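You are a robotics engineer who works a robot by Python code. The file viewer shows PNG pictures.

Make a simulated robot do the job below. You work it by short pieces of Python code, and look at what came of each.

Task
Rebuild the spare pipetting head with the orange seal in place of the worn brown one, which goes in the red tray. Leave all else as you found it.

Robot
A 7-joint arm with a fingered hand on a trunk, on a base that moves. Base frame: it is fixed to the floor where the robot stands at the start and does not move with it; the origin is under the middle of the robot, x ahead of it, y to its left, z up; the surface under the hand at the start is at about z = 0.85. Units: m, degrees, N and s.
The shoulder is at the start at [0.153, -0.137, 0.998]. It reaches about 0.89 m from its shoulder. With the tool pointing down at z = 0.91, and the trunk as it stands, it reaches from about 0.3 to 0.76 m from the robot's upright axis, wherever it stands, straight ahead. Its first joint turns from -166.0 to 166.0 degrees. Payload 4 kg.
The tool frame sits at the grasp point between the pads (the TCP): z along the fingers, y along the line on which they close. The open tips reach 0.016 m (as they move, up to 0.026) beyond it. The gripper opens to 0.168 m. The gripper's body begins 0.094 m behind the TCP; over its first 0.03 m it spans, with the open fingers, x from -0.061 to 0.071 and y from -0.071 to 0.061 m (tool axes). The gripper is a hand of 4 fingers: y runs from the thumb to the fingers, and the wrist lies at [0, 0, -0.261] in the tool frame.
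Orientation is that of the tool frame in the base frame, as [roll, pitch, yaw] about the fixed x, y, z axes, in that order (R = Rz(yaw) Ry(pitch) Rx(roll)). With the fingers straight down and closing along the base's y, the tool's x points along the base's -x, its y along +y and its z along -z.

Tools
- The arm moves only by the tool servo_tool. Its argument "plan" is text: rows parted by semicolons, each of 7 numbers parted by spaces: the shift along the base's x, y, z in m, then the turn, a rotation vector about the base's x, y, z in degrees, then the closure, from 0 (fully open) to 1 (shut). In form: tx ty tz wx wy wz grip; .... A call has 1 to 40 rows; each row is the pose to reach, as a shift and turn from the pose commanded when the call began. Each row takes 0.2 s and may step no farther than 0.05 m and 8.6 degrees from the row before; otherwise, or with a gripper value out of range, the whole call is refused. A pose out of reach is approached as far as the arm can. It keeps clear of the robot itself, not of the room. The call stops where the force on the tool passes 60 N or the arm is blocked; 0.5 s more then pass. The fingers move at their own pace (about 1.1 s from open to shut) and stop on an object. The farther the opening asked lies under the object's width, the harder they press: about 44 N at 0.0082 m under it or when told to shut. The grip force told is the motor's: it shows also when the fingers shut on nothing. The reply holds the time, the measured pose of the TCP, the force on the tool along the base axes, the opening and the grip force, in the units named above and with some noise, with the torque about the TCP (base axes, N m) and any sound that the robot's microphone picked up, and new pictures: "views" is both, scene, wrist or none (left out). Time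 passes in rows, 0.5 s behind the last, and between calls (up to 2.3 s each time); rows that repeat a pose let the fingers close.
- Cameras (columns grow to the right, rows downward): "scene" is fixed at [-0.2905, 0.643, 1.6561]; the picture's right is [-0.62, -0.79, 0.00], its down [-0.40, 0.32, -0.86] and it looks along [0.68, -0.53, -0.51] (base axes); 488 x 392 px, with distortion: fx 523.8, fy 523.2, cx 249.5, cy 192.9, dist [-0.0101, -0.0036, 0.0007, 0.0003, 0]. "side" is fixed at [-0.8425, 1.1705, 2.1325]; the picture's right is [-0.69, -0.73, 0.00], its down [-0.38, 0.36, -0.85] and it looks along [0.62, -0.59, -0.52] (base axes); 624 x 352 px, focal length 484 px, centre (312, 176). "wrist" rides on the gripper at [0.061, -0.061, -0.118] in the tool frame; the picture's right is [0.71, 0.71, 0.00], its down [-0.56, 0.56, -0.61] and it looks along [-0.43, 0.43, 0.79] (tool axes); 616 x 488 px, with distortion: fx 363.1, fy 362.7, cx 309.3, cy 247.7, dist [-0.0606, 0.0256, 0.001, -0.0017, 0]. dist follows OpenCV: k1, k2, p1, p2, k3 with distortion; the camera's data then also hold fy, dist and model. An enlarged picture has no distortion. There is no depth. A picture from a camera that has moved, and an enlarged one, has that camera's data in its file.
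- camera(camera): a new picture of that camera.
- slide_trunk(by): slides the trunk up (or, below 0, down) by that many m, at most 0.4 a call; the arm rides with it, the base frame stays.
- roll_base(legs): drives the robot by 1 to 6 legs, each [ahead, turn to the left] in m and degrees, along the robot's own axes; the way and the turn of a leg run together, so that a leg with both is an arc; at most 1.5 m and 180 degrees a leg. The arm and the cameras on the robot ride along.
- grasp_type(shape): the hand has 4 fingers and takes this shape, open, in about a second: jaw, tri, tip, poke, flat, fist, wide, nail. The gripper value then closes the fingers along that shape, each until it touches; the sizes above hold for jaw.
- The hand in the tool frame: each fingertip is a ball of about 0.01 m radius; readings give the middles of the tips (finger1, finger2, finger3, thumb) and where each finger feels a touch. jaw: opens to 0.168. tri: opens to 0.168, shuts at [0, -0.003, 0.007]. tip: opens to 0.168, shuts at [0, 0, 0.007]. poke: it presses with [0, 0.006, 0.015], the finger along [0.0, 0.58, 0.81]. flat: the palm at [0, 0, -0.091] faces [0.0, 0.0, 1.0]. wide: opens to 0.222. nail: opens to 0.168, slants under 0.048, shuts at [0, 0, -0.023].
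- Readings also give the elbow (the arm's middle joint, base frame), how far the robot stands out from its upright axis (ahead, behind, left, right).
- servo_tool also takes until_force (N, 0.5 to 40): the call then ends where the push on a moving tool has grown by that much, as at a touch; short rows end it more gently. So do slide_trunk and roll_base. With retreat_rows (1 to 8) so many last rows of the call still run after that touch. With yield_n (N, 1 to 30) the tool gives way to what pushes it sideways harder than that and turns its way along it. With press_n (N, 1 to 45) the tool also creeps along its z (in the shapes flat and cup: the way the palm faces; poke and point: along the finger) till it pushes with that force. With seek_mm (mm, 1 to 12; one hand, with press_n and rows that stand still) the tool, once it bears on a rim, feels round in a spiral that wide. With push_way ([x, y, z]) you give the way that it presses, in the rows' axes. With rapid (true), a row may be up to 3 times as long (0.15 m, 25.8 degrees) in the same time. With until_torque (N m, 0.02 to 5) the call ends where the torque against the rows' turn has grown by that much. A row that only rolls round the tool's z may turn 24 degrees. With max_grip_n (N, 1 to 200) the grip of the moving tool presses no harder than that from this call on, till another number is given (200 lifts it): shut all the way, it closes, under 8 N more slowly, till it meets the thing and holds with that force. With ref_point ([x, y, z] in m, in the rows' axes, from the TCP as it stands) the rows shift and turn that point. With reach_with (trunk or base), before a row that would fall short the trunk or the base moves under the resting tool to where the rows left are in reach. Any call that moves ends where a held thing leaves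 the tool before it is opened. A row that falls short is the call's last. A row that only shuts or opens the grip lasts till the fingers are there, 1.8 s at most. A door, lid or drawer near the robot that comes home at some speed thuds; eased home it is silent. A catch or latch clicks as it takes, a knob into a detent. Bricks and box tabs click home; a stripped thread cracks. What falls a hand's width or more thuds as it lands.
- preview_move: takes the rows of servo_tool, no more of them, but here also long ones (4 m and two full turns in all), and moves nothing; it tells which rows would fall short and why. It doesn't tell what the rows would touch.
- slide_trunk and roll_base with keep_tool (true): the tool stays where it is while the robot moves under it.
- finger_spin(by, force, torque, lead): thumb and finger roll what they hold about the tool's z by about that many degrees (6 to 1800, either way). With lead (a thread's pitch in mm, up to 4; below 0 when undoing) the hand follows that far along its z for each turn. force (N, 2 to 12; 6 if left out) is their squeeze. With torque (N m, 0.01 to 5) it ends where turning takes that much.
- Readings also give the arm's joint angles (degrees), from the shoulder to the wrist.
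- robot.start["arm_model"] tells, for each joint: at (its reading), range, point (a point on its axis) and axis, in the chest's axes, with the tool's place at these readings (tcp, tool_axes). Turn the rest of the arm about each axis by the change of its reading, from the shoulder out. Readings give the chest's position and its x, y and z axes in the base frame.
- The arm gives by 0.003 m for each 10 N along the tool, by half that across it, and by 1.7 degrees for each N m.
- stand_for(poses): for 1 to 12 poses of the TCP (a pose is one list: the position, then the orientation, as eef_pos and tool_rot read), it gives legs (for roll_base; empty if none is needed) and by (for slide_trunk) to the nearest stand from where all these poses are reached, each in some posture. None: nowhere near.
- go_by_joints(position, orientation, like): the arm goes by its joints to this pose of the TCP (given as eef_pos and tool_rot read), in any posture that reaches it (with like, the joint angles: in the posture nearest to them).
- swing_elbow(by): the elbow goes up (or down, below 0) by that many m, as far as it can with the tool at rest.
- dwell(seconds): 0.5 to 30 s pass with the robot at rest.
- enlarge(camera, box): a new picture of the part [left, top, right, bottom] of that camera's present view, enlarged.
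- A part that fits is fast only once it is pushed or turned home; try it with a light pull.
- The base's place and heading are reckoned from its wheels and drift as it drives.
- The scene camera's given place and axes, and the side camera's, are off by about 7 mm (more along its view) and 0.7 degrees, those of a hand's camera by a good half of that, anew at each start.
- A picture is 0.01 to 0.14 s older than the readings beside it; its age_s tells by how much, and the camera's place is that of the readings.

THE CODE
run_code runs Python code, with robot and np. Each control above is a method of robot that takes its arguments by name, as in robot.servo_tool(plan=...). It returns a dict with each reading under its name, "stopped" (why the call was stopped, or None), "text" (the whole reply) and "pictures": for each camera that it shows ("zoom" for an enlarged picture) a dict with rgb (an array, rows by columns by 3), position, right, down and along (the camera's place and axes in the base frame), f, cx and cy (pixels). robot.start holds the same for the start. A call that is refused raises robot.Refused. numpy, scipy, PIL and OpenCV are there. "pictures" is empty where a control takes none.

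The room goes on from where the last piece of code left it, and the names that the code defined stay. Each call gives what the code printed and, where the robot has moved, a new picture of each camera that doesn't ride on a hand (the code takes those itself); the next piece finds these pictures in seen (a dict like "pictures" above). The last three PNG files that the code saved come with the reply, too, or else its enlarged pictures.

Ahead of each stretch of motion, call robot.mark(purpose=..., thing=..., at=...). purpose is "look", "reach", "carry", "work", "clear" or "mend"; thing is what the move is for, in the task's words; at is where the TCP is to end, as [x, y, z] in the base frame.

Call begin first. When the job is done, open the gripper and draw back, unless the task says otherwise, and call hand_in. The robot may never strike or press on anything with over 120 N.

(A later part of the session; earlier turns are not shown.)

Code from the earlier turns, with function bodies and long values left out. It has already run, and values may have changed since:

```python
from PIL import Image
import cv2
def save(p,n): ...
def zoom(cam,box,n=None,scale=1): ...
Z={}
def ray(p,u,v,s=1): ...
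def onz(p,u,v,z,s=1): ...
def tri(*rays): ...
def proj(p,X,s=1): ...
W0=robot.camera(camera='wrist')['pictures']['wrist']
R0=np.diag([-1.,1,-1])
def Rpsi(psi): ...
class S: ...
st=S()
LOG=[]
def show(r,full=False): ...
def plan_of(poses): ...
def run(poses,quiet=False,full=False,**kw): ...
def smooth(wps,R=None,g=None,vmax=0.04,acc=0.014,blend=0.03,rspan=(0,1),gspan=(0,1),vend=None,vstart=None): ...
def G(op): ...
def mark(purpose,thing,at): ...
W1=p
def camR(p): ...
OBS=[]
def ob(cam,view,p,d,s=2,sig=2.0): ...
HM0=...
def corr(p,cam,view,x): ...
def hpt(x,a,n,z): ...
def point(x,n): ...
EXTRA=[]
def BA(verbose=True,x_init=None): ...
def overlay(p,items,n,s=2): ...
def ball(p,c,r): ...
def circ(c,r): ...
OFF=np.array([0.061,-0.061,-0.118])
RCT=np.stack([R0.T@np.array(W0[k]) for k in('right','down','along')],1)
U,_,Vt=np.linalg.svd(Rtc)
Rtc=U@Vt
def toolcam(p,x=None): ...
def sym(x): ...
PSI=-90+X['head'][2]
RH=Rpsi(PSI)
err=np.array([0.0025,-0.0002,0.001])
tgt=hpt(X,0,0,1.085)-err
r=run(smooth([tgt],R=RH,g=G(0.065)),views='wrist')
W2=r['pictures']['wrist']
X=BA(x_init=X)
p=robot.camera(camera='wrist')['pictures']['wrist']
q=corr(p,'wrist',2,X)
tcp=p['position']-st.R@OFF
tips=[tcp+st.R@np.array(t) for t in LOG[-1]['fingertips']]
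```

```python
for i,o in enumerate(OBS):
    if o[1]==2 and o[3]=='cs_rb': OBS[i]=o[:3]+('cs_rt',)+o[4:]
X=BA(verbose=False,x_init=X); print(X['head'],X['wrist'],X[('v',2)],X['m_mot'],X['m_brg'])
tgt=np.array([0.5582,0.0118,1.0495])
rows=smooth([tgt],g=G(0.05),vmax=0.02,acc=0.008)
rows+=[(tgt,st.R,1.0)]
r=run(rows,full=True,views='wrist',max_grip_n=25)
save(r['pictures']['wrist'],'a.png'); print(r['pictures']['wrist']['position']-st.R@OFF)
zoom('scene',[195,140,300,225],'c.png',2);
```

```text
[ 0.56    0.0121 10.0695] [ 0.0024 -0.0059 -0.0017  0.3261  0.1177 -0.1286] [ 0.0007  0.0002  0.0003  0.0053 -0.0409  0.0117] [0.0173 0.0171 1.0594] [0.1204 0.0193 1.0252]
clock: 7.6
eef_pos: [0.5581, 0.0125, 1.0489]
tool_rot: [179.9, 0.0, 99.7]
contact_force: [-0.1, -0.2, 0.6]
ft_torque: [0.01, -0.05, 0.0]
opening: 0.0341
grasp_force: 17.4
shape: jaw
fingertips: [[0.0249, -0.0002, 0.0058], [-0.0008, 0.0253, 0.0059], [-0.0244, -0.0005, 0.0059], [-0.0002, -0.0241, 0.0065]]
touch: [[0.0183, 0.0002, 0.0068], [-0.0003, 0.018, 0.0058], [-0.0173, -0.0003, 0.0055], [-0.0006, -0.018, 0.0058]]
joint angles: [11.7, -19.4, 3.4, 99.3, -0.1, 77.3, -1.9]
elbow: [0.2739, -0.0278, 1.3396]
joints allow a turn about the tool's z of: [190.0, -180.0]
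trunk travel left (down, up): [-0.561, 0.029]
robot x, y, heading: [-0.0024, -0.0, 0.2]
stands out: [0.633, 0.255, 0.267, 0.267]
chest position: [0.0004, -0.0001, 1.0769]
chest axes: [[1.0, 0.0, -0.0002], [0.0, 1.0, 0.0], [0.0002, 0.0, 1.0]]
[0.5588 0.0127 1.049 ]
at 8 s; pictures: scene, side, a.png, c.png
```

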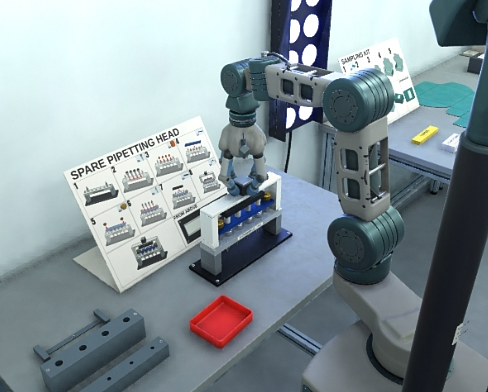

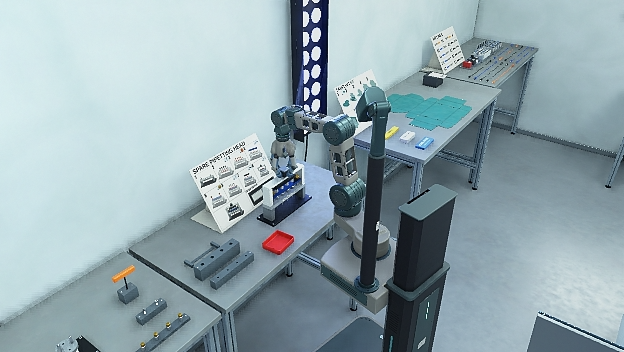

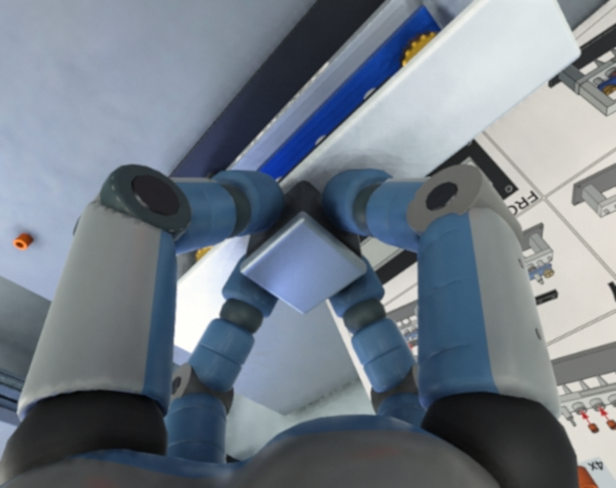

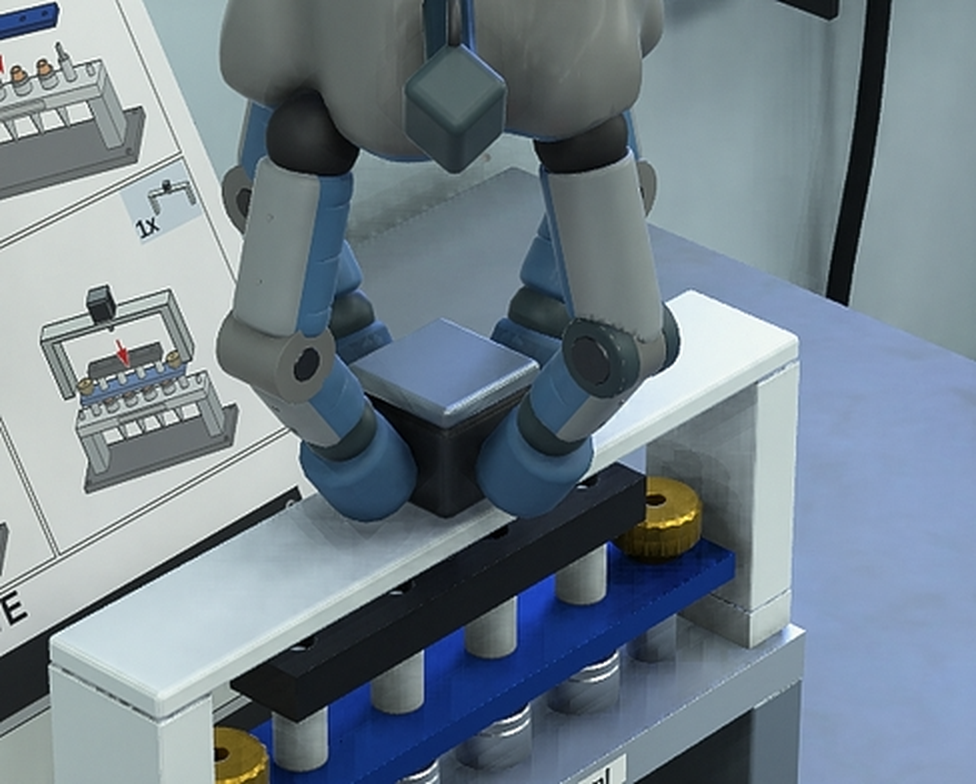

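```python
def loc(P,x=None):
    h=(x or X)['head']; t=np.radians(h[2]); d=np.array(P[:2])-h[:2]
    return np.array([-d[0]*np.sin(t)+d[1]*np.cos(t),d[0]*np.cos(t)+d[1]*np.sin(t),P[2]])
cs=lambda p:corr(p,'scene',None,X)
cd=lambda p:corr(p,'side',None,X)
print('right edge',[loc(onz(cs(Z['s4']),u,v,0.85,2)) for u,v in[(170,2),(935,325)]])
print('front edge',[loc(onz(cs(Z['s4']),u,v,0.85,2)) for u,v in[(918,440),(505,783)]])
print('back corner',loc(onz(cs(Z['h2']),552,397,0.85,2)))
print('card',loc(X['p_cardBR']),'seal',loc(X['p_seal']))
for n,(u,v,z) in dict(tray1=(920,160,.87),tray2=(1047,208,.87),tray3=(932,320,.87),tray4=(798,262,.87),sm1=(671,357,.885),sm4=(452,526,.885),smc=(440,627,.85),bg1=(552,263,.905),bg4=(330,424,.905),bgc=(330,560,.85),rest1=(430,265,.862),rest2=(225,410,.862),card=(482,182,.85)).items():
    print(n,loc(onz(cd(Z['d1']),u,v,z,2)))
P_BRIDGE=st.p.copy(); R_BRIDGE=st.R.copy()
mark('carry','bridge of the pipetting head',st.p+[0,0,0.02])
r=run([(st.p+[0,0,0.004*k],st.R,1.0) for k in range(1,6)],full=True,until_force=18,views='wrist')
zoom('scene',[190,140,300,270],'c.png',2);
```

```text
right edge [array([-0.3957, -0.0181,  0.85  ]), array([-0.3961, -0.202 ,  0.85  ])]
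front edge [array([-0.3574, -0.22  ,  0.85  ]), array([-0.207 , -0.2199,  0.85  ])]
back corner [-0.3937  0.3331  0.85  ]
card [-0.1142  0.1119  0.8524] seal [-0.3139 -0.124   0.862 ]
tray1 [ 0.1669 -0.0967  0.87  ]
tray2 [ 0.1585 -0.1773  0.87  ]
tray3 [ 0.2646 -0.1864  0.87  ]
tray4 [ 0.2705 -0.1009  0.87  ]
sm1 [ 0.3767 -0.1119  0.885 ]
sm4 [ 0.526  -0.1117  0.885 ]
smc [ 0.5528 -0.1263  0.85  ]
bg1 [ 0.3759 -0.0314  0.905 ]
bg4 [ 0.5253 -0.0312  0.905 ]
bgc [ 0.5529 -0.0518  0.85  ]
rest1 [0.3797 0.0588 0.862 ]
rest2 [0.5192 0.0586 0.862 ]
card [0.304  0.0992 0.85  ]
clock: 9.0
eef_pos: [0.5594, 0.0123, 1.0684]
tool_rot: [-180.0, 0.0, 99.7]
contact_force: [-0.3, -0.3, -2.4]
ft_torque: [-0.01, -0.01, 0.06]
opening: 0.0344
grasp_force: 25.5
shape: jaw
fingertips: [[0.0249, -0.0002, 0.0058], [-0.0002, 0.024, 0.0059], [-0.0244, -0.0005, 0.0059], [-0.0002, -0.0241, 0.0059]]
touch: [[0.0178, 0.0, 0.0059], [-0.0004, 0.0179, 0.0058], [-0.018, 0.0005, 0.0059], [0.0003, -0.018, 0.0053]]
joint angles: [11.3, -18.8, 3.2, 95.2, -0.1, 81.6, -2.1]
elbow: [0.273, -0.0262, 1.3374]
joints allow a turn about the tool's z of: [190.0, -250.0]
trunk travel left (down, up): [-0.561, 0.029]
robot x, y, heading: [-0.0024, -0.0, 0.2]
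stands out: [0.634, 0.255, 0.267, 0.267]
chest position: [0.0004, 0.0, 1.0769]
chest axes: [[1.0, 0.0, -0.0002], [0.0, 1.0, 0.0], [0.0002, 0.0, 1.0]]
heard: pop
at 9 s; pictures: scene, side, c.png
```

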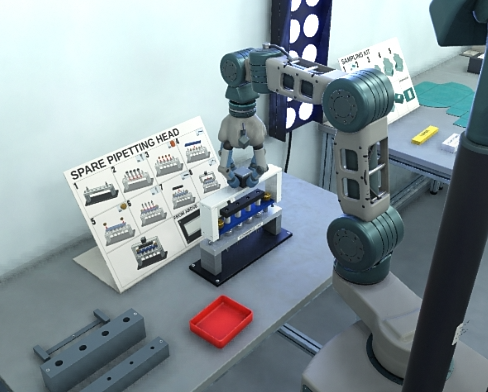

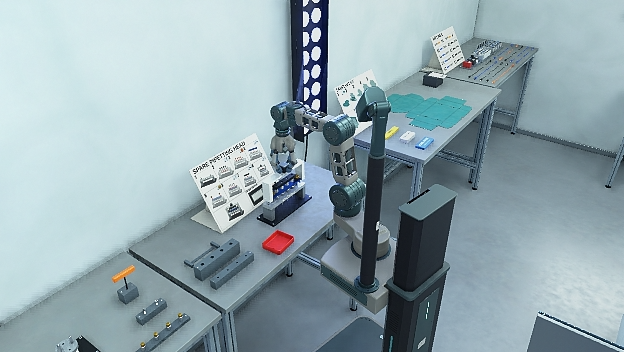

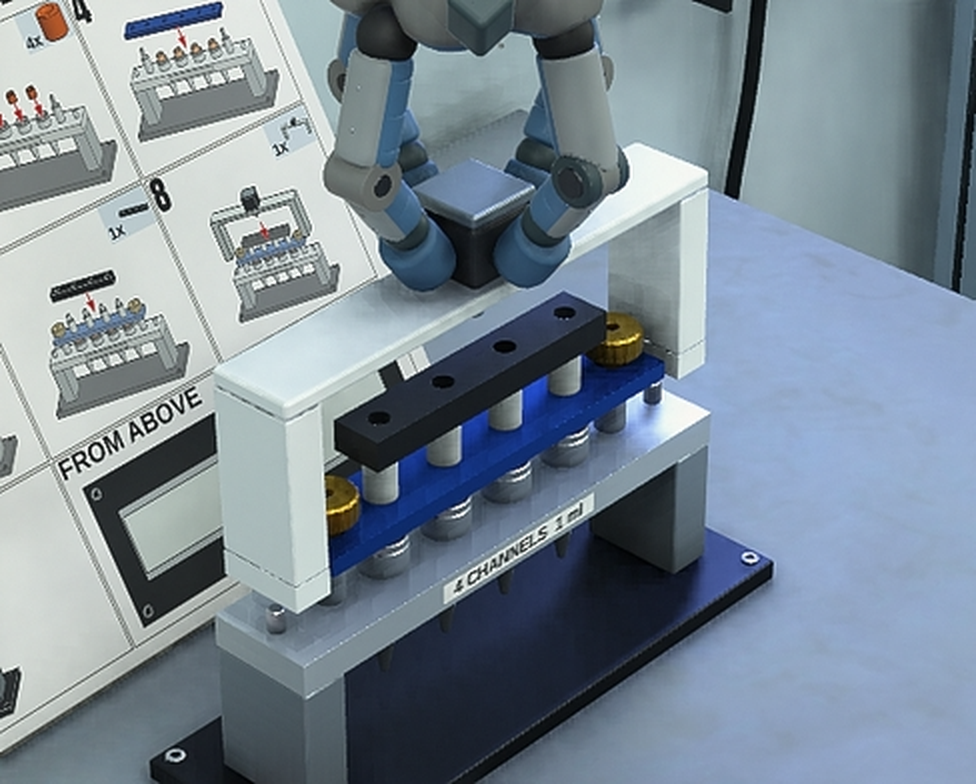

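```python
B_PARK=hpt(X,-0.262,0.078,0)-[0.001,0.0005,0]
zt=P_BRIDGE[2]-0.082
w=[np.r_[P_BRIDGE[:2],P_BRIDGE[2]+0.125],np.r_[B_PARK[:2],P_BRIDGE[2]+0.125],np.r_[B_PARK[:2],zt+0.012]]
rows=smooth(w,blend=[0.03,0.04],vmax=0.04,acc=0.010)
print(len(rows),robot.preview_move(plan=plan_of(rows))['text'])
# clearance of the legs over the head along the way
for p,_,_ in rows: print(loc(p)-[0,0,P_BRIDGE[2]-0.932])
```

```text
18 would fall short: row 9, 10, 11, 12, 13 (row 9: joint 6 at its end (1 is at the shoulder); short by 0.021 m and 0.0 degrees; another posture of the arm reaches the last pose; with reach_with the robot looks for a place from which the rows are in reach)
fingertips at the last pose, as now bent (base frame): [[0.677, -0.208, 0.973], [0.705, -0.229, 0.973], [0.686, -0.256, 0.973], [0.658, -0.237, 0.974]]
[ 0.     -0.0018  0.9575]
[ 0.     -0.0018  0.9724]
[ 0.     -0.0018  0.9968]
[-0.0002 -0.0017  1.0308]
[-0.0231  0.0052  1.0566]
[-0.0604  0.0164  1.057 ]
[-0.0978  0.0276  1.057 ]
[-0.1351  0.0388  1.057 ]
[-0.1724  0.05    1.057 ]
[-0.2098  0.0612  1.057 ]
[-0.2464  0.0721  1.0519]
[-0.2622  0.0769  1.0187]
[-0.2623  0.0769  0.9798]
[-0.2623  0.0769  0.9408]
[-0.2623  0.0769  0.9068]
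[-0.2623  0.0769  0.8824]
[-0.2623  0.0769  0.8675]
[-0.2623  0.0769  0.862 ]
at 9 s; pictures: scene, side
```

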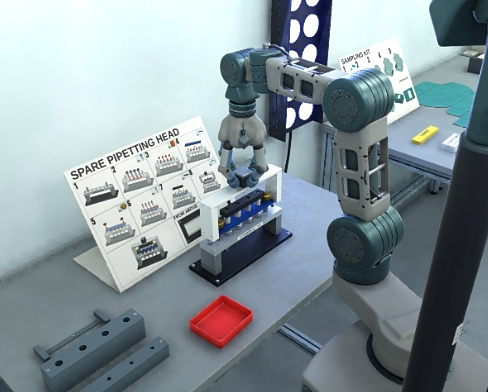

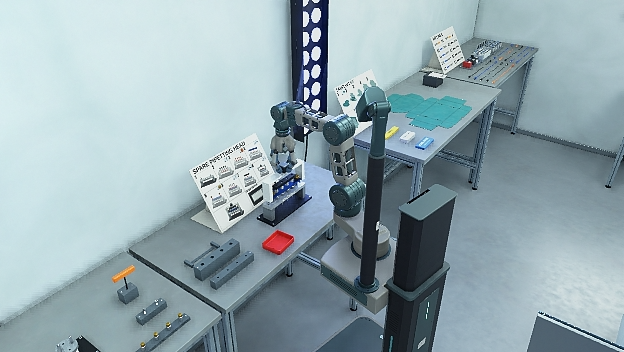

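```python
B_PARK=hpt(X,-0.262,0.072,0)-[0.001,0.0005,0]
zc=P_BRIDGE[2]+0.092
mid=hpt(X,-0.13,0.062,zc)
w=[np.r_[P_BRIDGE[:2],zc],mid,np.r_[B_PARK[:2],zc-0.07],np.r_[B_PARK[:2],zt+0.012]]
rows=smooth(w,blend=[0.012,0.05,0.04],vmax=0.035,acc=0.010)
print(len(rows),robot.preview_move(plan=plan_of(rows))['text'])
for p,_,_ in rows: print(loc(p)-[0,0,P_BRIDGE[2]-0.932])
```

```text
17 every row is in reach
fingertips at the last pose, as now bent (base frame): [[0.671, -0.209, 0.973], [0.699, -0.23, 0.973], [0.68, -0.257, 0.973], [0.652, -0.238, 0.974]]
[ 0.     -0.0018  0.9571]
[ 0.     -0.0018  0.971 ]
[ 0.     -0.0018  0.9939]
[-0.0052  0.0008  1.0229]
[-0.0347  0.0153  1.024 ]
[-0.0644  0.0298  1.024 ]
[-0.0941  0.0442  1.0237]
[-0.1247  0.0557  1.0194]
[-0.1553  0.0628  1.0095]
[-0.1848  0.0657  0.995 ]
[-0.214   0.0677  0.9796]
[-0.242   0.0696  0.9623]
[-0.2595  0.0707  0.9349]
[-0.2623  0.0709  0.9039]
[-0.2623  0.0709  0.881 ]
[-0.2623  0.0709  0.8671]
[-0.2623  0.0709  0.862 ]
at 9 s; pictures: scene, side
```

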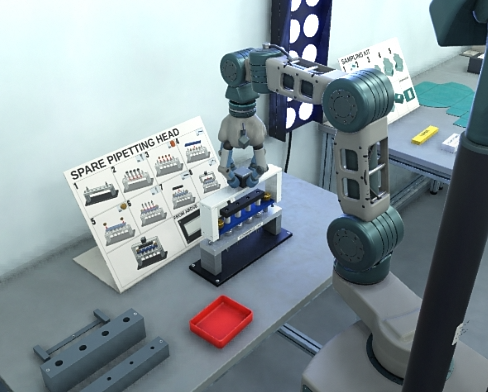

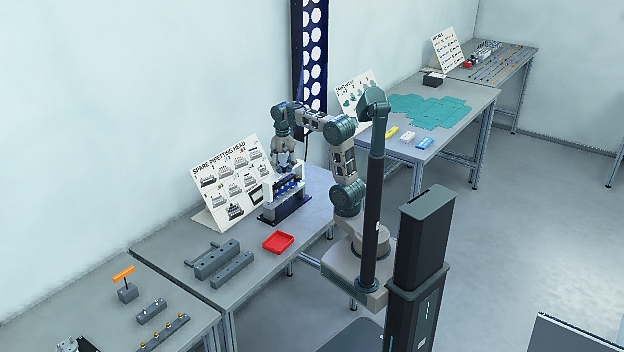

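```python
def cmdpose():
    """commanded TCP position, found from previews (nothing moves)"""
    import re,ast
    def tips(d):
        t=robot.preview_move(plan=f"{d} {d} {d} 0 0 0 {st.g}")['text']
        return np.array(ast.literal_eval(t[t.index('[['):t.rindex(']]')+2]))
    ds=np.arange(5)*0.0002
    return np.mean([tips(d)-d for d in ds],0)
def touch(dz,f=4,step=0.002,**kw):
    n=int(np.ceil(abs(dz)/step)); t0=cmdpose(); p0=st.p.copy()
    r=run([(p0+[0,0,dz*k/n],st.R,st.g) for k in range(1,n+1)],quiet=True,until_force=f,**kw)
    t1=cmdpose(); print('cmd shift',(t1-t0).mean(0))
    if r['stopped']: st.p=p0+(t1-t0).mean(0)
    show(r); return r
mark('carry','bridge of the pipetting head',np.r_[B_PARK[:2],zt])
r=run(rows)
r=touch(-0.018,f=4,step=0.003,views='wrist'); print(r['text'])
save(r['pictures']['wrist'],'a.png')
Z['s5']=zoom('scene',[195,180,295,260],'b.png',2)
zoom('scene',[230,100,350,210],'c.png',2);
```

```text
cmd [ 0.6757 -0.2338  0.9795] | clock=12.9 eef_pos=[0.6771, -0.2347, 0.9791] tool_rot=[-179.9, -0.1, 100.1] contact_force=[0.2, 0.0, -3.0] ft_torque=[0.0, 0.02, -0.01] opening=0.0344 grasp_force=24.7 fingertips=[[0.0249, -0.0002, 0.0058], [-0.0002, 0.024, 0.0059], [-0.0244, -0.0005, 0.0059], [-0.0002, -0.0241, 0.0059]]
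   stopped: None {'touch': [[0.018, 0.0006, 0.0053], [0.0004, 0.0189, 0.0058], [-0.0179, -0.0003, 0.0057], [0.0004, -0.0179, 0.0042]], "joints allow a turn about the tool's z of": [250.0, -180.0]}
cmd shift [ 0.     0.    -0.017]
cmd [ 0.6757 -0.2338  0.9625] | clock=15.1 eef_pos=[0.6756, -0.2342, 0.9631] tool_rot=[-179.9, -0.1, 100.1] contact_force=[-0.3, 0.0, -1.4] ft_torque=[0.02, -0.02, 0.03] opening=0.0344 grasp_force=25.1 fingertips=[[0.0249, -0.0002, 0.0058], [-0.0002, 0.024, 0.0059], [-0.0244, -0.0005, 0.0059], [-0.0002, -0.0241, 0.0059]]
   stopped: stopped in row 6: the force on the tool changed by as much as was asked; the commanded pose now lies on the row's line, as far along as the tool got {'touch': [[0.0178, 0.0005, 0.0057], [-0.0001, 0.0176, 0.0062], [-0.0193, -0.0007, 0.0055], [0.0001, -0.0179, 0.0048]], "joints allow a turn about the tool's z of": [250.0, -190.0], 'stopped in row 6': "the force on the tool changed by as much as was asked; the commanded pose now lies on the row's line, as far along as the tool got"}
clock: 15.1
eef_pos: [0.6756, -0.2342, 0.9631]
tool_rot: [-179.9, -0.1, 100.1]
contact_force: [-0.3, 0.0, -1.4]
ft_torque: [0.02, -0.02, 0.03]
opening: 0.0344
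grasp_force: 25.1
shape: jaw
fingertips: [[0.0249, -0.0002, 0.0058], [-0.0002, 0.024, 0.0059], [-0.0244, -0.0005, 0.0059], [-0.0002, -0.0241, 0.0059]]
touch: [[0.0178, 0.0005, 0.0057], [-0.0001, 0.0176, 0.0062], [-0.0193, -0.0007, 0.0055], [0.0001, -0.0179, 0.0048]]
joint angles: [25.3, -5.9, 43.1, 58.0, -0.4, 78.8, -29.2]
elbow: [0.4031, -0.139, 1.2428]
joints allow a turn about the tool's z of: [250.0, -190.0]
trunk travel left (down, up): [-0.561, 0.029]
robot x, y, heading: [-0.0024, -0.0, 0.2]
stands out: [0.751, 0.255, 0.267, 0.309]
chest position: [0.0004, -0.0002, 1.0768]
chest axes: [[1.0, 0.0, -0.0002], [0.0, 1.0, 0.0001], [0.0002, -0.0001, 1.0]]
stopped in row 6: the force on the tool changed by as much as was asked; the commanded pose now lies on the row's line, as far along as the tool got
at 15 s; pictures: scene, side, a.png, b.png, c.png
```

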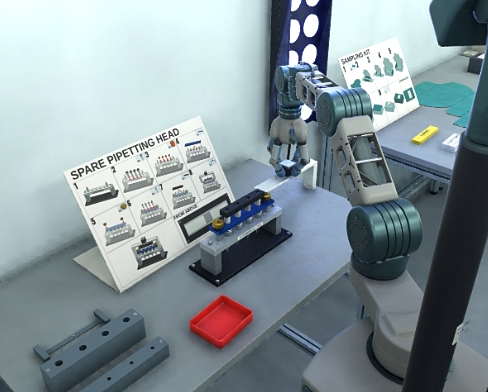

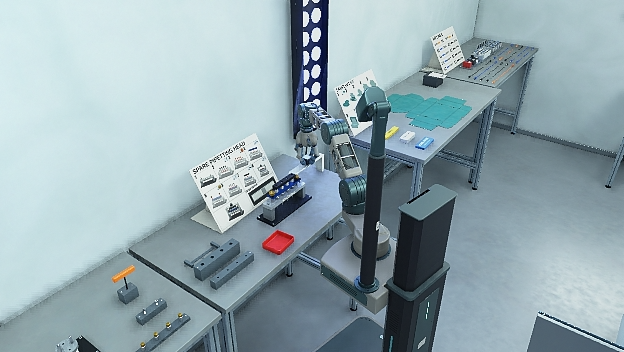

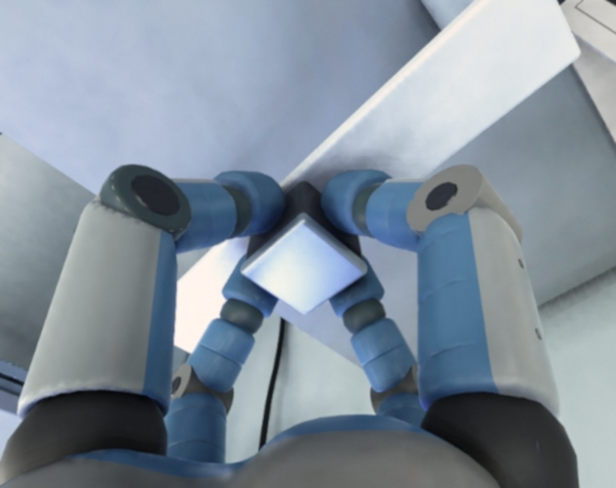

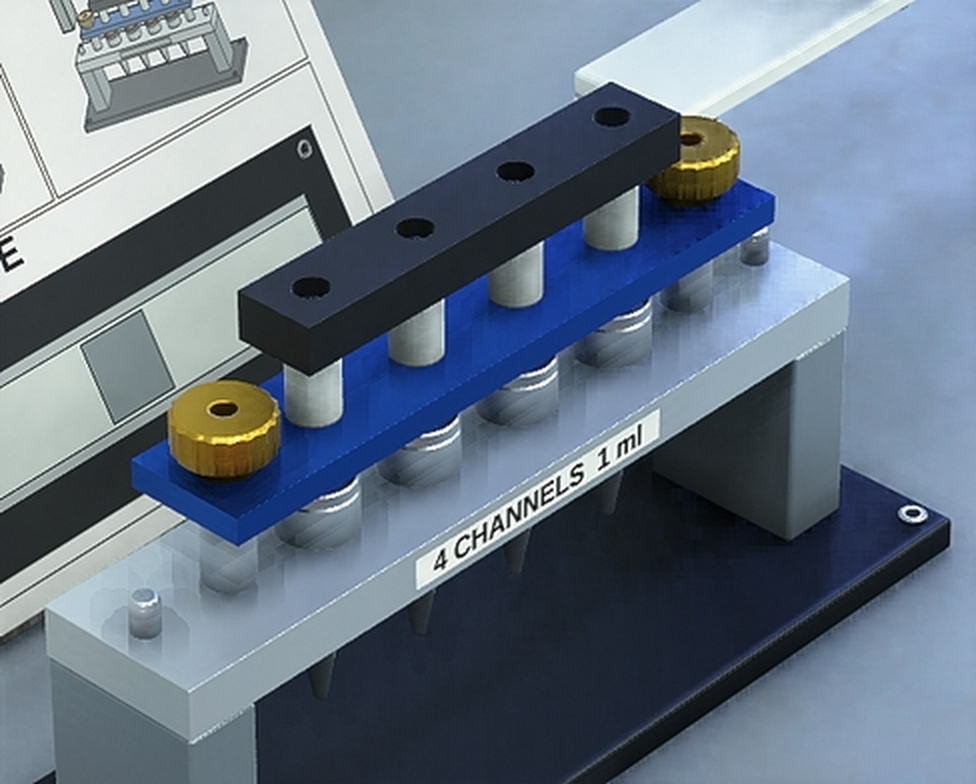

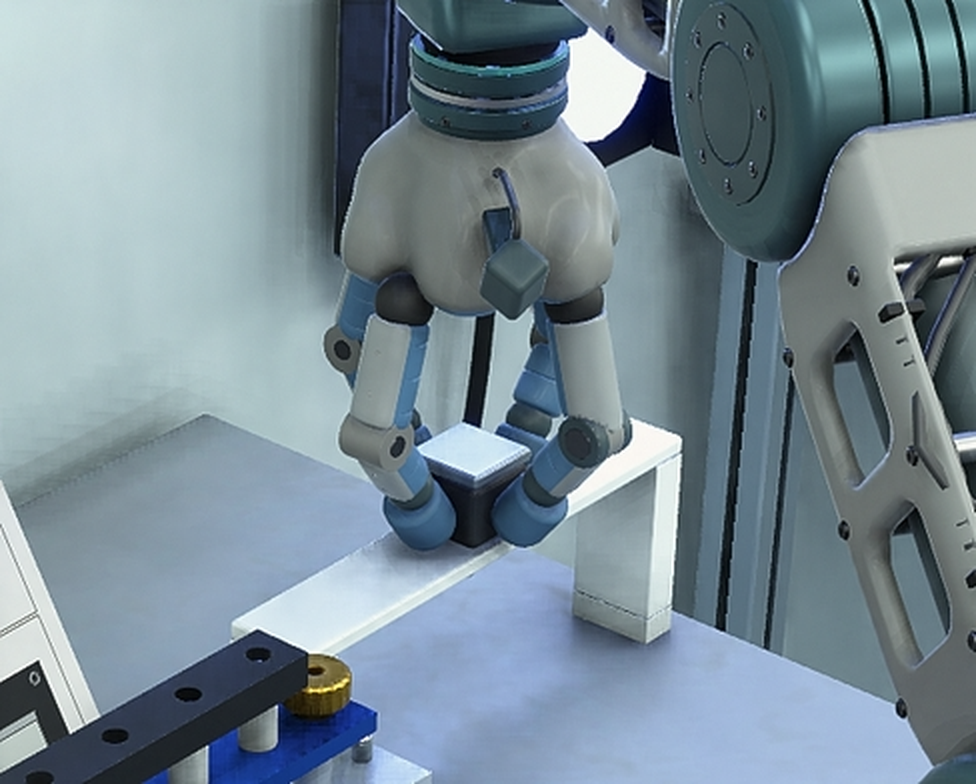

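```python
P_BPARK=st.p.copy()
HM0.update({'bar':(0.064,0.012,1.007),'barb':(0.064,0.012,0.995),'hoA':(0.051,0,1.007),'hoB':(0.017,0,1.007),'blueb':(0.097,0.017,0.958),'foot':(0.14,0.05,0.85),'base':(0.14,0.05,0.858)})
ob('scene',None,Z['s5'],{'bar++':(239,291),'bar+-':(311,326),'bar-+':(612,82),'bar--':(681,113),'barb+-':(312,375),'barb++':(241,339),'barb--':(680,160),'hoA+0':(311,287,1),'hoB+0':(415,228,1),'hoB-0':(515,171,1),'hoA-0':(612,117,1),'blue++':(132,458),'blue+-':(238,516),'blue--':(774,195),'blueb+-':(239,545),'blueb++':(133,487),'blueb--':(774,222),'nut+0':(225,409,1),'nut-0':(691,138,1),'deck++':(47,609),'deck+-':(189,691),'deck--':(849,277),'scr--':(912,514,1),'foot--':(949,546),'base--':(950,520)})
ob('scene',None,Z['s3'],{'foot+-':(293,683),'foot++':(70,541),'foot--':(877,281),'base+-':(292,660),'base++':(69,518),'base--':(878,261)})
ob('wrist',0,Z['w1'],{'foot--':(383,57),'foot+-':(1012,426)})
X=BA(x_init=X)
```

```text
cost 33.86004924720865 302
wrist [ 0.0025 -0.0058 -0.0019  0.3021  0.1016 -0.1203] +- [0.0005 0.0018 0.0022]
scene [-0.0054 -0.0032 -0.0087 -0.2058 -0.304  -0.5285] +- [0.0029 0.0031 0.0051]
side [-0.0015  0.0002  0.0047  0.1207  0.0393  0.0154] +- [0.0048 0.0047 0.0081]
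head [ 0.56    0.0121 10.0851] +- [0.001  0.0008 0.1374]
m_scr [0.132  0.0419 0.8597] +- [0.0005 0.0002 0.0027]
m_deck [0.1217 0.0244 0.9325] +- [0.0005 0.0002 0.0026]
m_brg [0.1204 0.0193 1.0255] +- [0.0005 0.0002 0.0025]
m_mot [0.0173 0.0171 1.0597] +- [0.0002 0.0002 0.0025]
m_blue [0.0977 0.0176 0.9667] +- [0.0004 0.0002 0.0026]
m_nut [ 0.0843 -0.      0.9825] +- [0.0004 0.05   0.0026]
m_bar [0.0667 0.0117 1.0024] +- [0.0004 0.0003 0.0025]
m_barb [0.0666 0.0118 0.9886] +- [0.0004 0.0004 0.0026]
m_hoA [0.054  0.     1.0023] +- [0.0003 0.05   0.0025]
m_hoB [ 0.018  -0.      1.0024] +- [0.0003 0.05   0.0025]
m_blueb [0.0978 0.0178 0.9585] +- [0.0005 0.0004 0.0026]
m_foot [0.1394 0.0494 0.8488] +- [0.0006 0.0004 0.0028]
m_base [0.1393 0.0492 0.8573] +- [0.0006 0.0004 0.0027]
('v', 0) [ 0.     -0.0002 -0.0006 -0.0551 -0.005   0.0243] +- [0.0006 0.0007 0.0006]
p_cardBR [ 0.6903 -0.0808  0.8528] +- [0.0011 0.0009 0.0028]
p_cs_rb [ 0.693  -0.0566  0.8693] +- [0.001  0.0008 0.0028]
p_cs_rt [ 0.72   -0.0508  0.9167] +- [0.001  0.0009 0.0027]
('v', 1) [-0.0008 -0.0001  0.0001  0.0087  0.0031 -0.0314] +- [0.0006 0.0005 0.0005]
p_cs_lb [0.6574 0.1123 0.8684] +- [0.0011 0.0011 0.0027]
p_cs_lt [0.6845 0.118  0.9164] +- [0.0012 0.0012 0.0028]
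p_seal [ 0.4928 -0.3187  0.8622] +- [0.0012 0.0012 0.0028]
('v', 2) [ 0.0007  0.0002  0.0004  0.0055 -0.0451  0.0092] +- [0.0006 0.0005 0.0006]
at 15 s; pictures: none, as the robot has not moved
```

```python
ERR=np.array([0.0012,0.0005,0.0])   # measured minus commanded, near the head
def H(a,n,z): return hpt(X,a,n,z)-ERR
mark('clear','bridge of the pipetting head',st.p+[0,0,0.05])
p0=st.p+[0,0,-0.0005]
r=run([(p0,st.R,G(0.056))]*2)
mark('reach','black bar',H(0,0,1.005))
rows=smooth([p0+[0,0,0.085],H(0,0,1.06),H(0,0,1.03)],g=G(0.16),gspan=(0.1,0.6),blend=[0.045,0.03])
print(len(rows),robot.preview_move(plan=plan_of(rows))['text'][:60])
r=run(rows,views='wrist'); W3=r['pictures']['wrist']; save(W3,'a.png'); print(W3['position']-st.R@OFF)
Z['w5']=zoom('wrist',[130,10,490,330],'b.png',2)
zoom('scene',[190,130,330,250],'c.png',2);
```

```text
cmd [ 0.6757 -0.2338  0.962 ] | clock=16.3 eef_pos=[0.6758, -0.2328, 0.9614] tool_rot=[-179.9, 0.0, 100.1] contact_force=[0.8, 0.3, 1.0] ft_torque=[-0.03, 0.01, 0.01] opening=0.0558 grasp_force=0.0 fingertips=[[0.0384, -0.0001, 0.0057], [-0.0001, 0.036, 0.0072], [-0.0369, -0.0007, 0.0073], [0.0001, -0.0374, 0.0069]]
   stopped: None {"joints allow a turn about the tool's z of": [250.0, -190.0]}
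12 every row is in reach
fingertips at the last pose, as now be
cmd [0.5588 0.0116 1.03  ] | clock=19.2 eef_pos=[0.5602, 0.0134, 1.027] tool_rot=[-179.9, 0.0, 100.1] contact_force=[-0.6, -0.7, 0.2] ft_torque=[0.0, -0.02, -0.04] opening=0.1597 grasp_force=0.1 fingertips=[[0.0902, 0.0002, 0.0073], [0.0002, 0.0908, 0.0059], [-0.0897, 0.0, 0.0068], [-0.0001, -0.0895, 0.0057]]
   stopped: None {"joints allow a turn about the tool's z of": [190.0, -180.0]}
[0.5606 0.0112 1.0288]
at 19 s; pictures: scene, side, a.png, b.png, c.png
```

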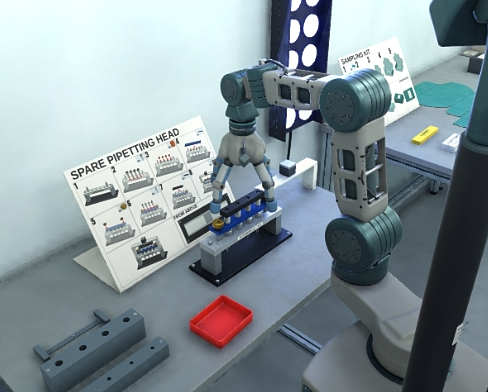

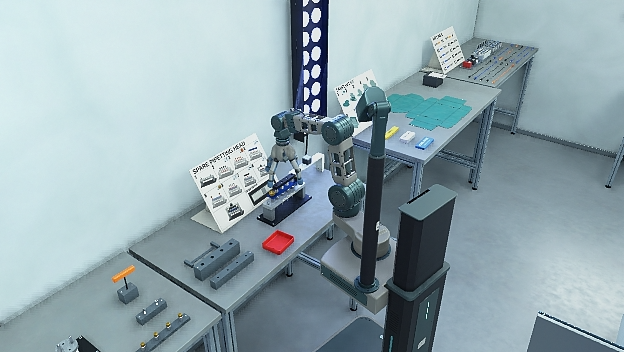

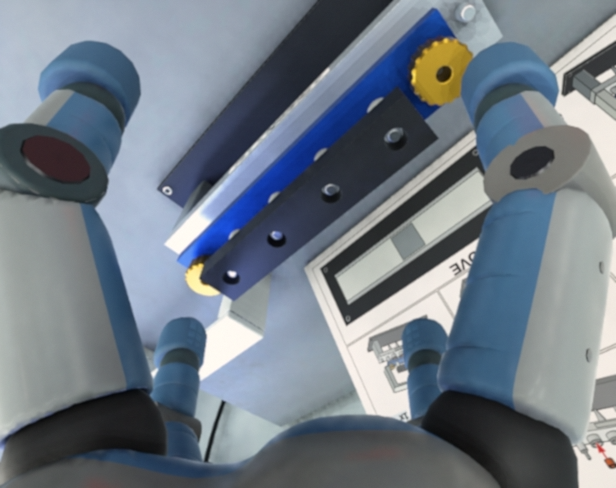

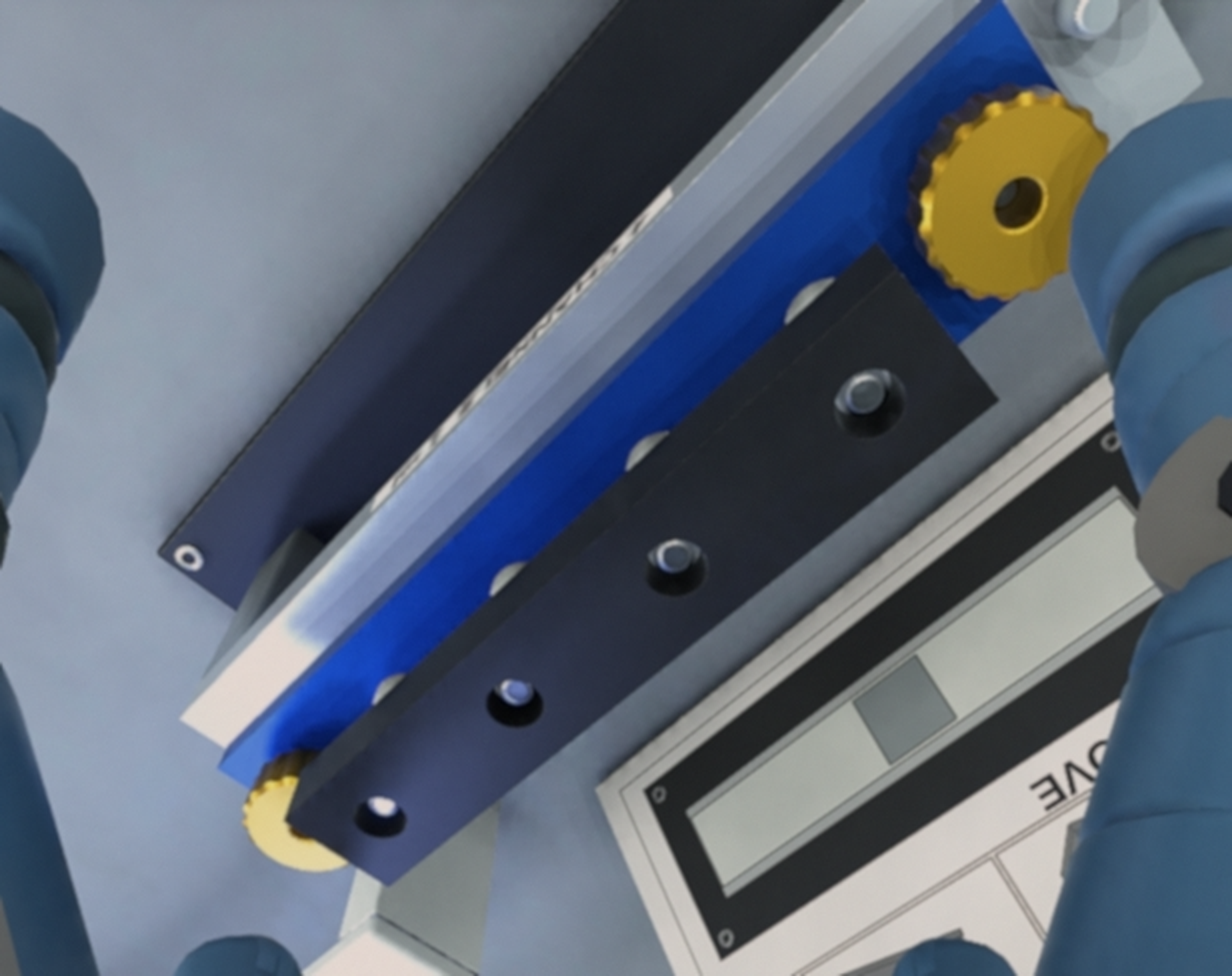

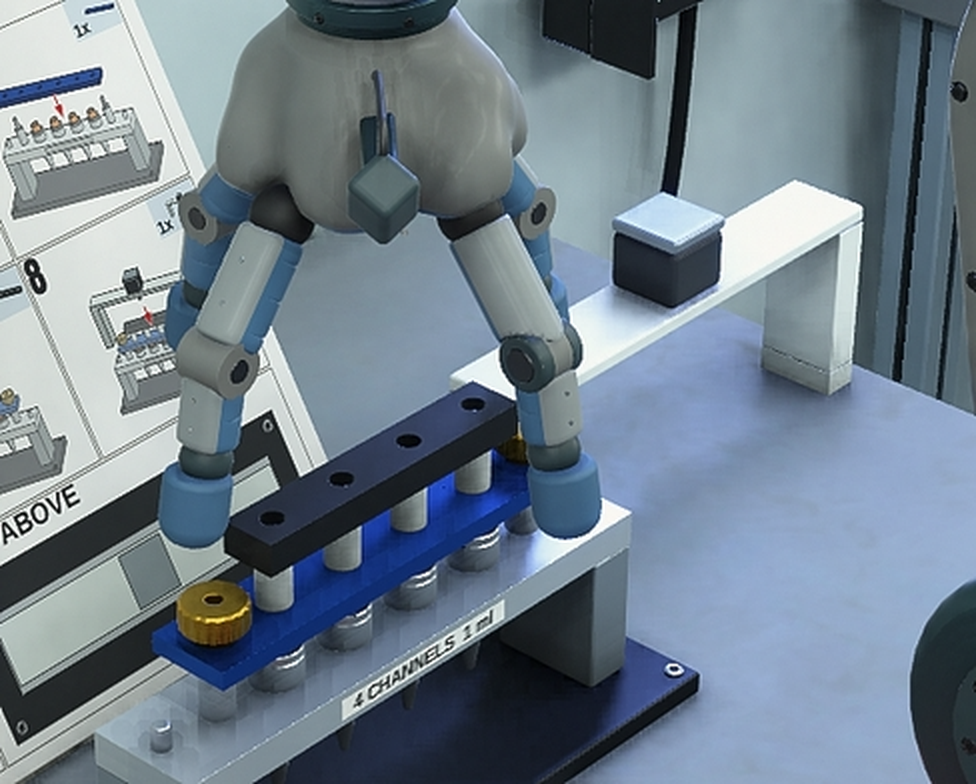

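```python
ob('wrist',3,Z['w5'],{'scr--':(188,557,1),'deck--':(180,719),'blue--':(220,768,3),'bar--':(287,821),'bar-+':(388,886),'bar++':(999,400),'barb+-':(878,244),'hoA+0':(870,402,1),'hoB+0':(677,567,1),'hoB-0':(514,702,1),'hoA-0':(380,816,1),'nut+0':(1019,203,1),'deck++':(1202,81),'cardBR':(597,789),'cs_rb':(658,794,1),'cs_rt':(726,938,1),'cs_lb':(1110,440,1.5)})
X=BA(verbose=False,x_init=X)
for k in ['wrist','head','m_hoA','m_nut','m_blue','m_deck','m_foot',('v',3)]: print(k,X[k])
print('view tcp',loc(Z['w5']['position']-st.R@OFF+X[('v',3)][:3]),'cmd',loc(st.p))
tgt=H(0,0,1.0045)
rows=smooth([tgt],g=G(0.15),vmax=0.02,acc=0.008)+[(tgt,st.R,1.0)]
r=run(rows,full=True,views='wrist',max_grip_n=16)
save(r['pictures']['wrist'],'a.png'); print(r['pictures']['wrist']['position']-st.R@OFF)
zoom('scene',[195,160,300,245],'c.png',2);
```

```text
wrist [ 0.0025 -0.0058 -0.0021  0.3556  0.0981 -0.1179]
head [ 0.5601  0.0118 10.0431]
m_hoA [0.0541 0.     1.0017]
m_nut [ 0.0841 -0.      0.982 ]
m_blue [0.0977 0.0176 0.9663]
m_deck [0.1218 0.0245 0.9321]
m_foot [0.1394 0.0495 0.8483]
('v', 3) [-0.0003  0.0006  0.0001  0.0358  0.0193  0.0051]
view tcp [-0.0001  0.0002  1.0289] cmd [-0.     -0.0013  1.03  ]
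clock: 25.0
eef_pos: [0.5592, 0.0115, 1.0029]
tool_rot: [-179.9, 0.0, 100.1]
contact_force: [1.1, -0.2, 0.4]
ft_torque: [-0.03, 0.0, 0.0]
opening: 0.0567
grasp_force: 16.0
shape: jaw
fingertips: [[0.074, 0.0004, 0.0068], [-0.0002, 0.0201, 0.0064], [-0.0751, -0.0004, 0.0079], [-0.0002, -0.0175, 0.0069]]
touch: [[0.0672, -0.0001, 0.0052], [-0.0003, 0.0129, 0.0059], [-0.0673, 0.0006, 0.007], [0.0001, -0.0104, 0.005]]
joint angles: [10.1, -17.0, 4.9, 106.6, -0.1, 68.6, -3.3]
elbow: [0.2824, -0.0215, 1.3357]
joints allow a turn about the tool's z of: [190.0, -180.0]
trunk travel left (down, up): [-0.561, 0.029]
robot x, y, heading: [-0.0024, -0.0, 0.2]
stands out: [0.631, 0.255, 0.267, 0.267]
chest position: [0.0003, 0.0, 1.0768]
chest axes: [[1.0, 0.0, -0.0002], [0.0, 1.0, -0.0001], [0.0002, 0.0001, 1.0]]
[0.5587 0.0133 1.0038]
at 25 s; pictures: scene, side, a.png, c.png
```

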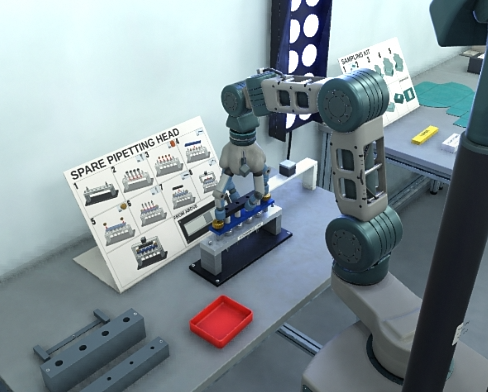

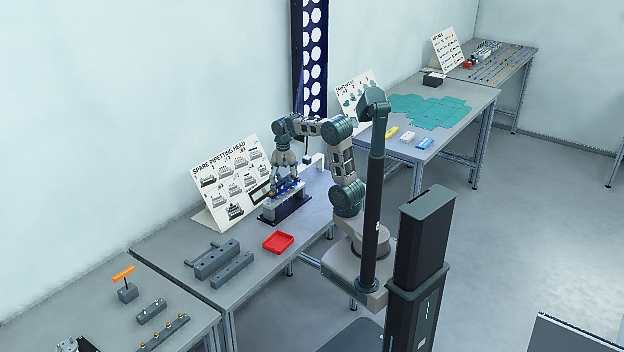

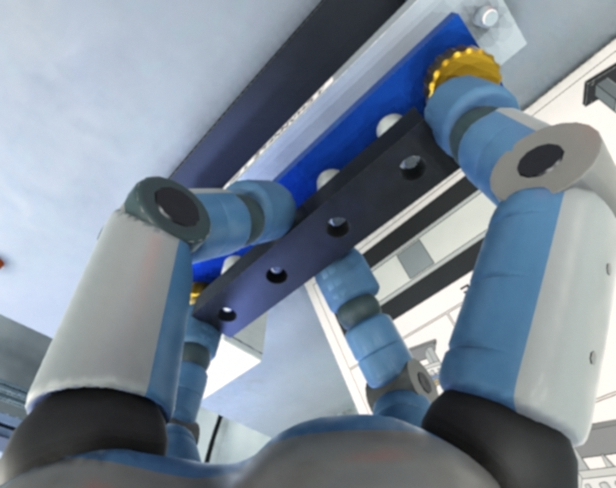

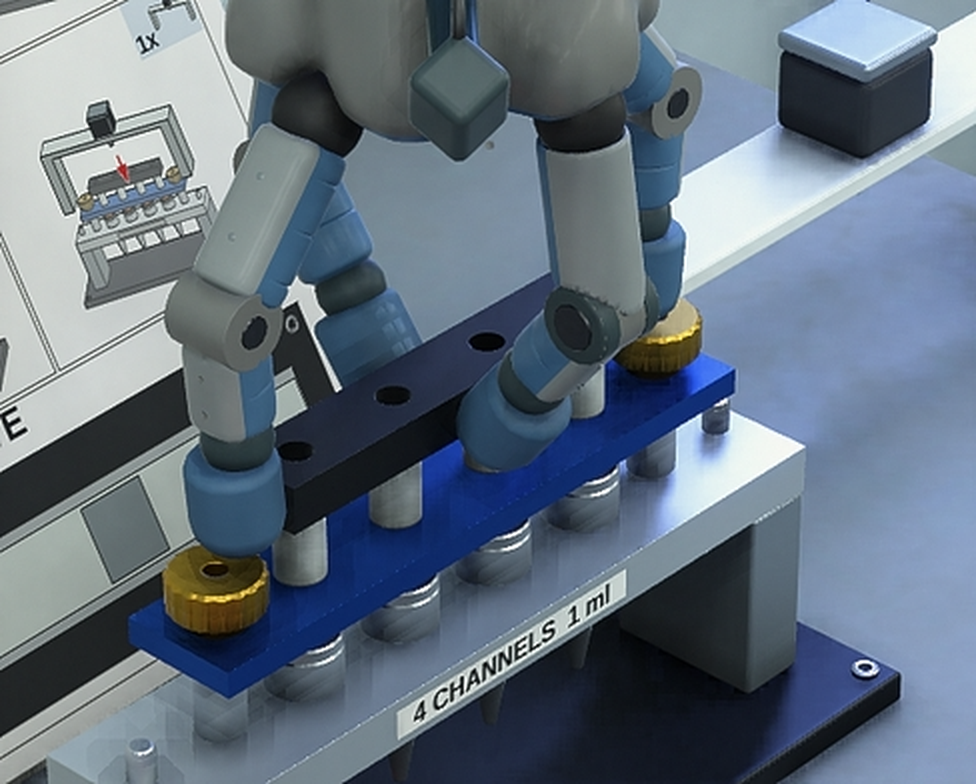

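```python
P_BAR=st.p.copy()
mark('carry','black bar',st.p+[0,0,0.02])
r=run([(st.p+[0,0,0.004*k],st.R,1.0) for k in range(1,6)],full=True,until_force=18,views='wrist')
save(r['pictures']['wrist'],'a.png')
Z['s6']=zoom('scene',[195,170,290,250],'c.png',2);
```

```text
clock: 26.6
eef_pos: [0.5591, 0.0112, 1.0241]
tool_rot: [-179.9, 0.0, 100.1]
contact_force: [0.1, -0.1, -0.6]
ft_torque: [0.01, 0.01, -0.02]
opening: 0.0562
grasp_force: 15.8
shape: jaw
fingertips: [[0.074, 0.0004, 0.0068], [-0.0002, 0.0201, 0.0064], [-0.0725, -0.0001, 0.0061], [-0.0002, -0.0171, 0.0065]]
touch: [[0.0676, -0.0002, 0.0076], [0.0008, 0.0128, 0.0054], [-0.0672, 0.0001, 0.007], [0.0007, -0.0108, 0.0055]]
joint angles: [9.9, -16.6, 4.0, 103.4, -0.1, 72.6, -3.4]
elbow: [0.2762, -0.0202, 1.3356]
joints allow a turn about the tool's z of: [190.0, -180.0]
trunk travel left (down, up): [-0.561, 0.029]
robot x, y, heading: [-0.0024, -0.0, 0.2]
stands out: [0.631, 0.255, 0.267, 0.267]
chest position: [0.0002, 0.0, 1.0768]
chest axes: [[1.0, 0.0, 0.0], [0.0, 1.0, -0.0001], [0.0, 0.0001, 1.0]]
at 27 s; pictures: scene, side, a.png, c.png
```

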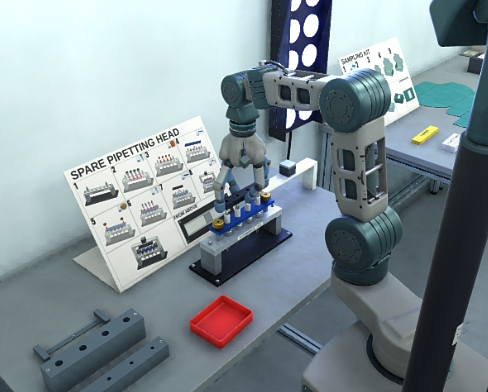

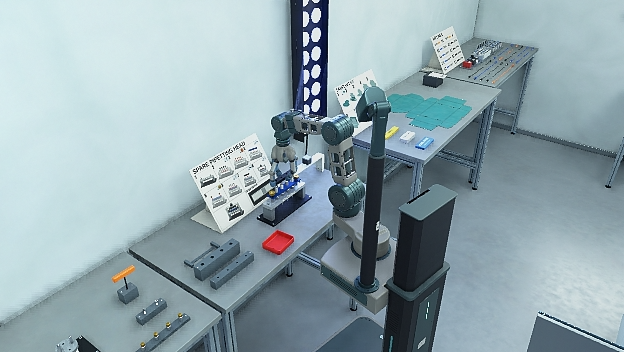

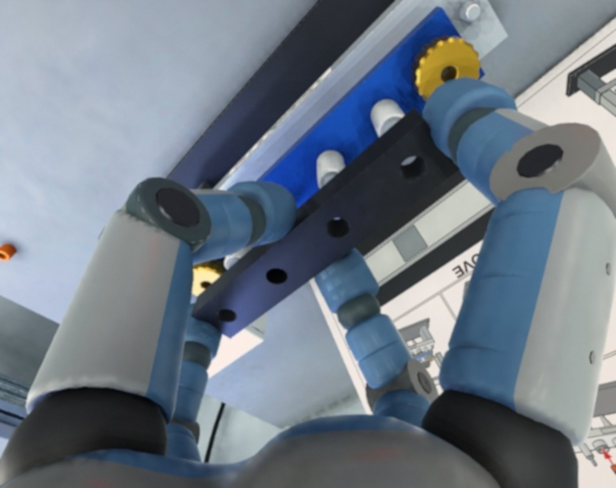

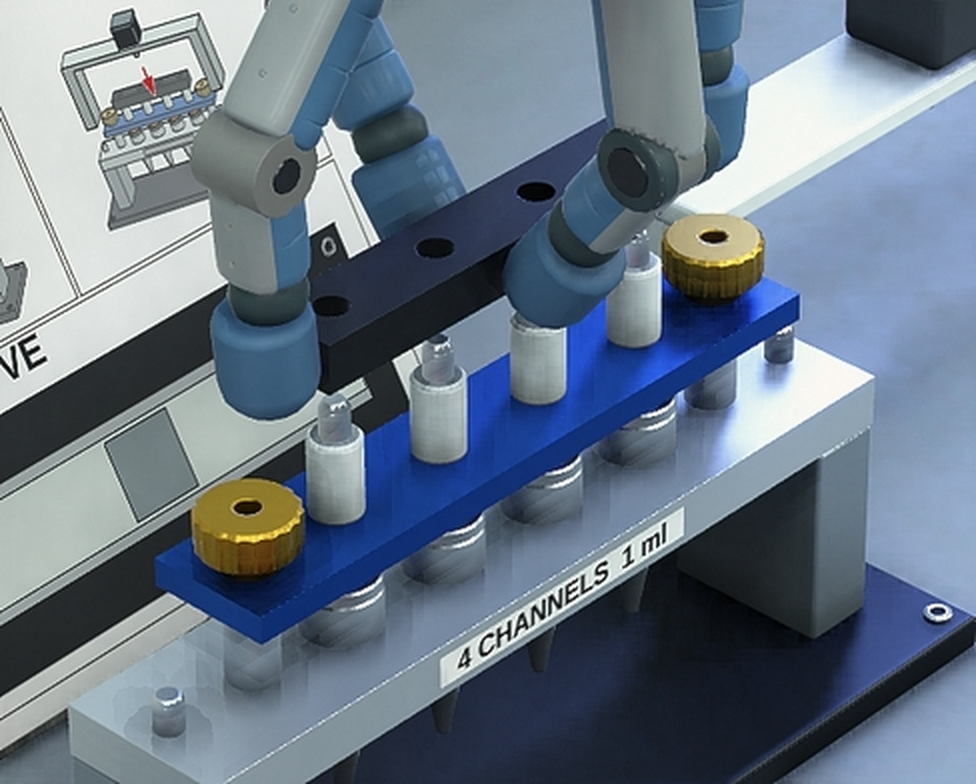

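```python
ERR=np.array([0.0005,0.0003,0.0])
pk=H(-0.03,-0.16,0.8645)
mark('carry','black bar',pk)
rows=smooth([st.p+[0,0,0.018],np.r_[H(-0.03,-0.16,0)[:2],1.02],pk+[0,0,0.008]],blend=[0.015,0.08])
print(len(rows),robot.preview_move(plan=plan_of(rows))['text'][:60])
for p,_,_ in rows: print(loc(p))
```

```text
11 every row is in reach
fingertips at the last pose, as now be
[-0.0003 -0.0015  1.0311]
[-0.0028 -0.0147  1.0405]
[-0.0084 -0.0445  1.0364]
[-0.0152 -0.0806  1.0313]
[-0.0218 -0.1156  1.0215]
[-0.0271 -0.144   0.999 ]
[-0.0298 -0.1582  0.9652]
[-0.0302 -0.1605  0.9283]
[-0.0302 -0.1605  0.8977]
[-0.0302 -0.1605  0.8791]
[-0.0302 -0.1605  0.8725]
at 27 s; pictures: scene, side
```

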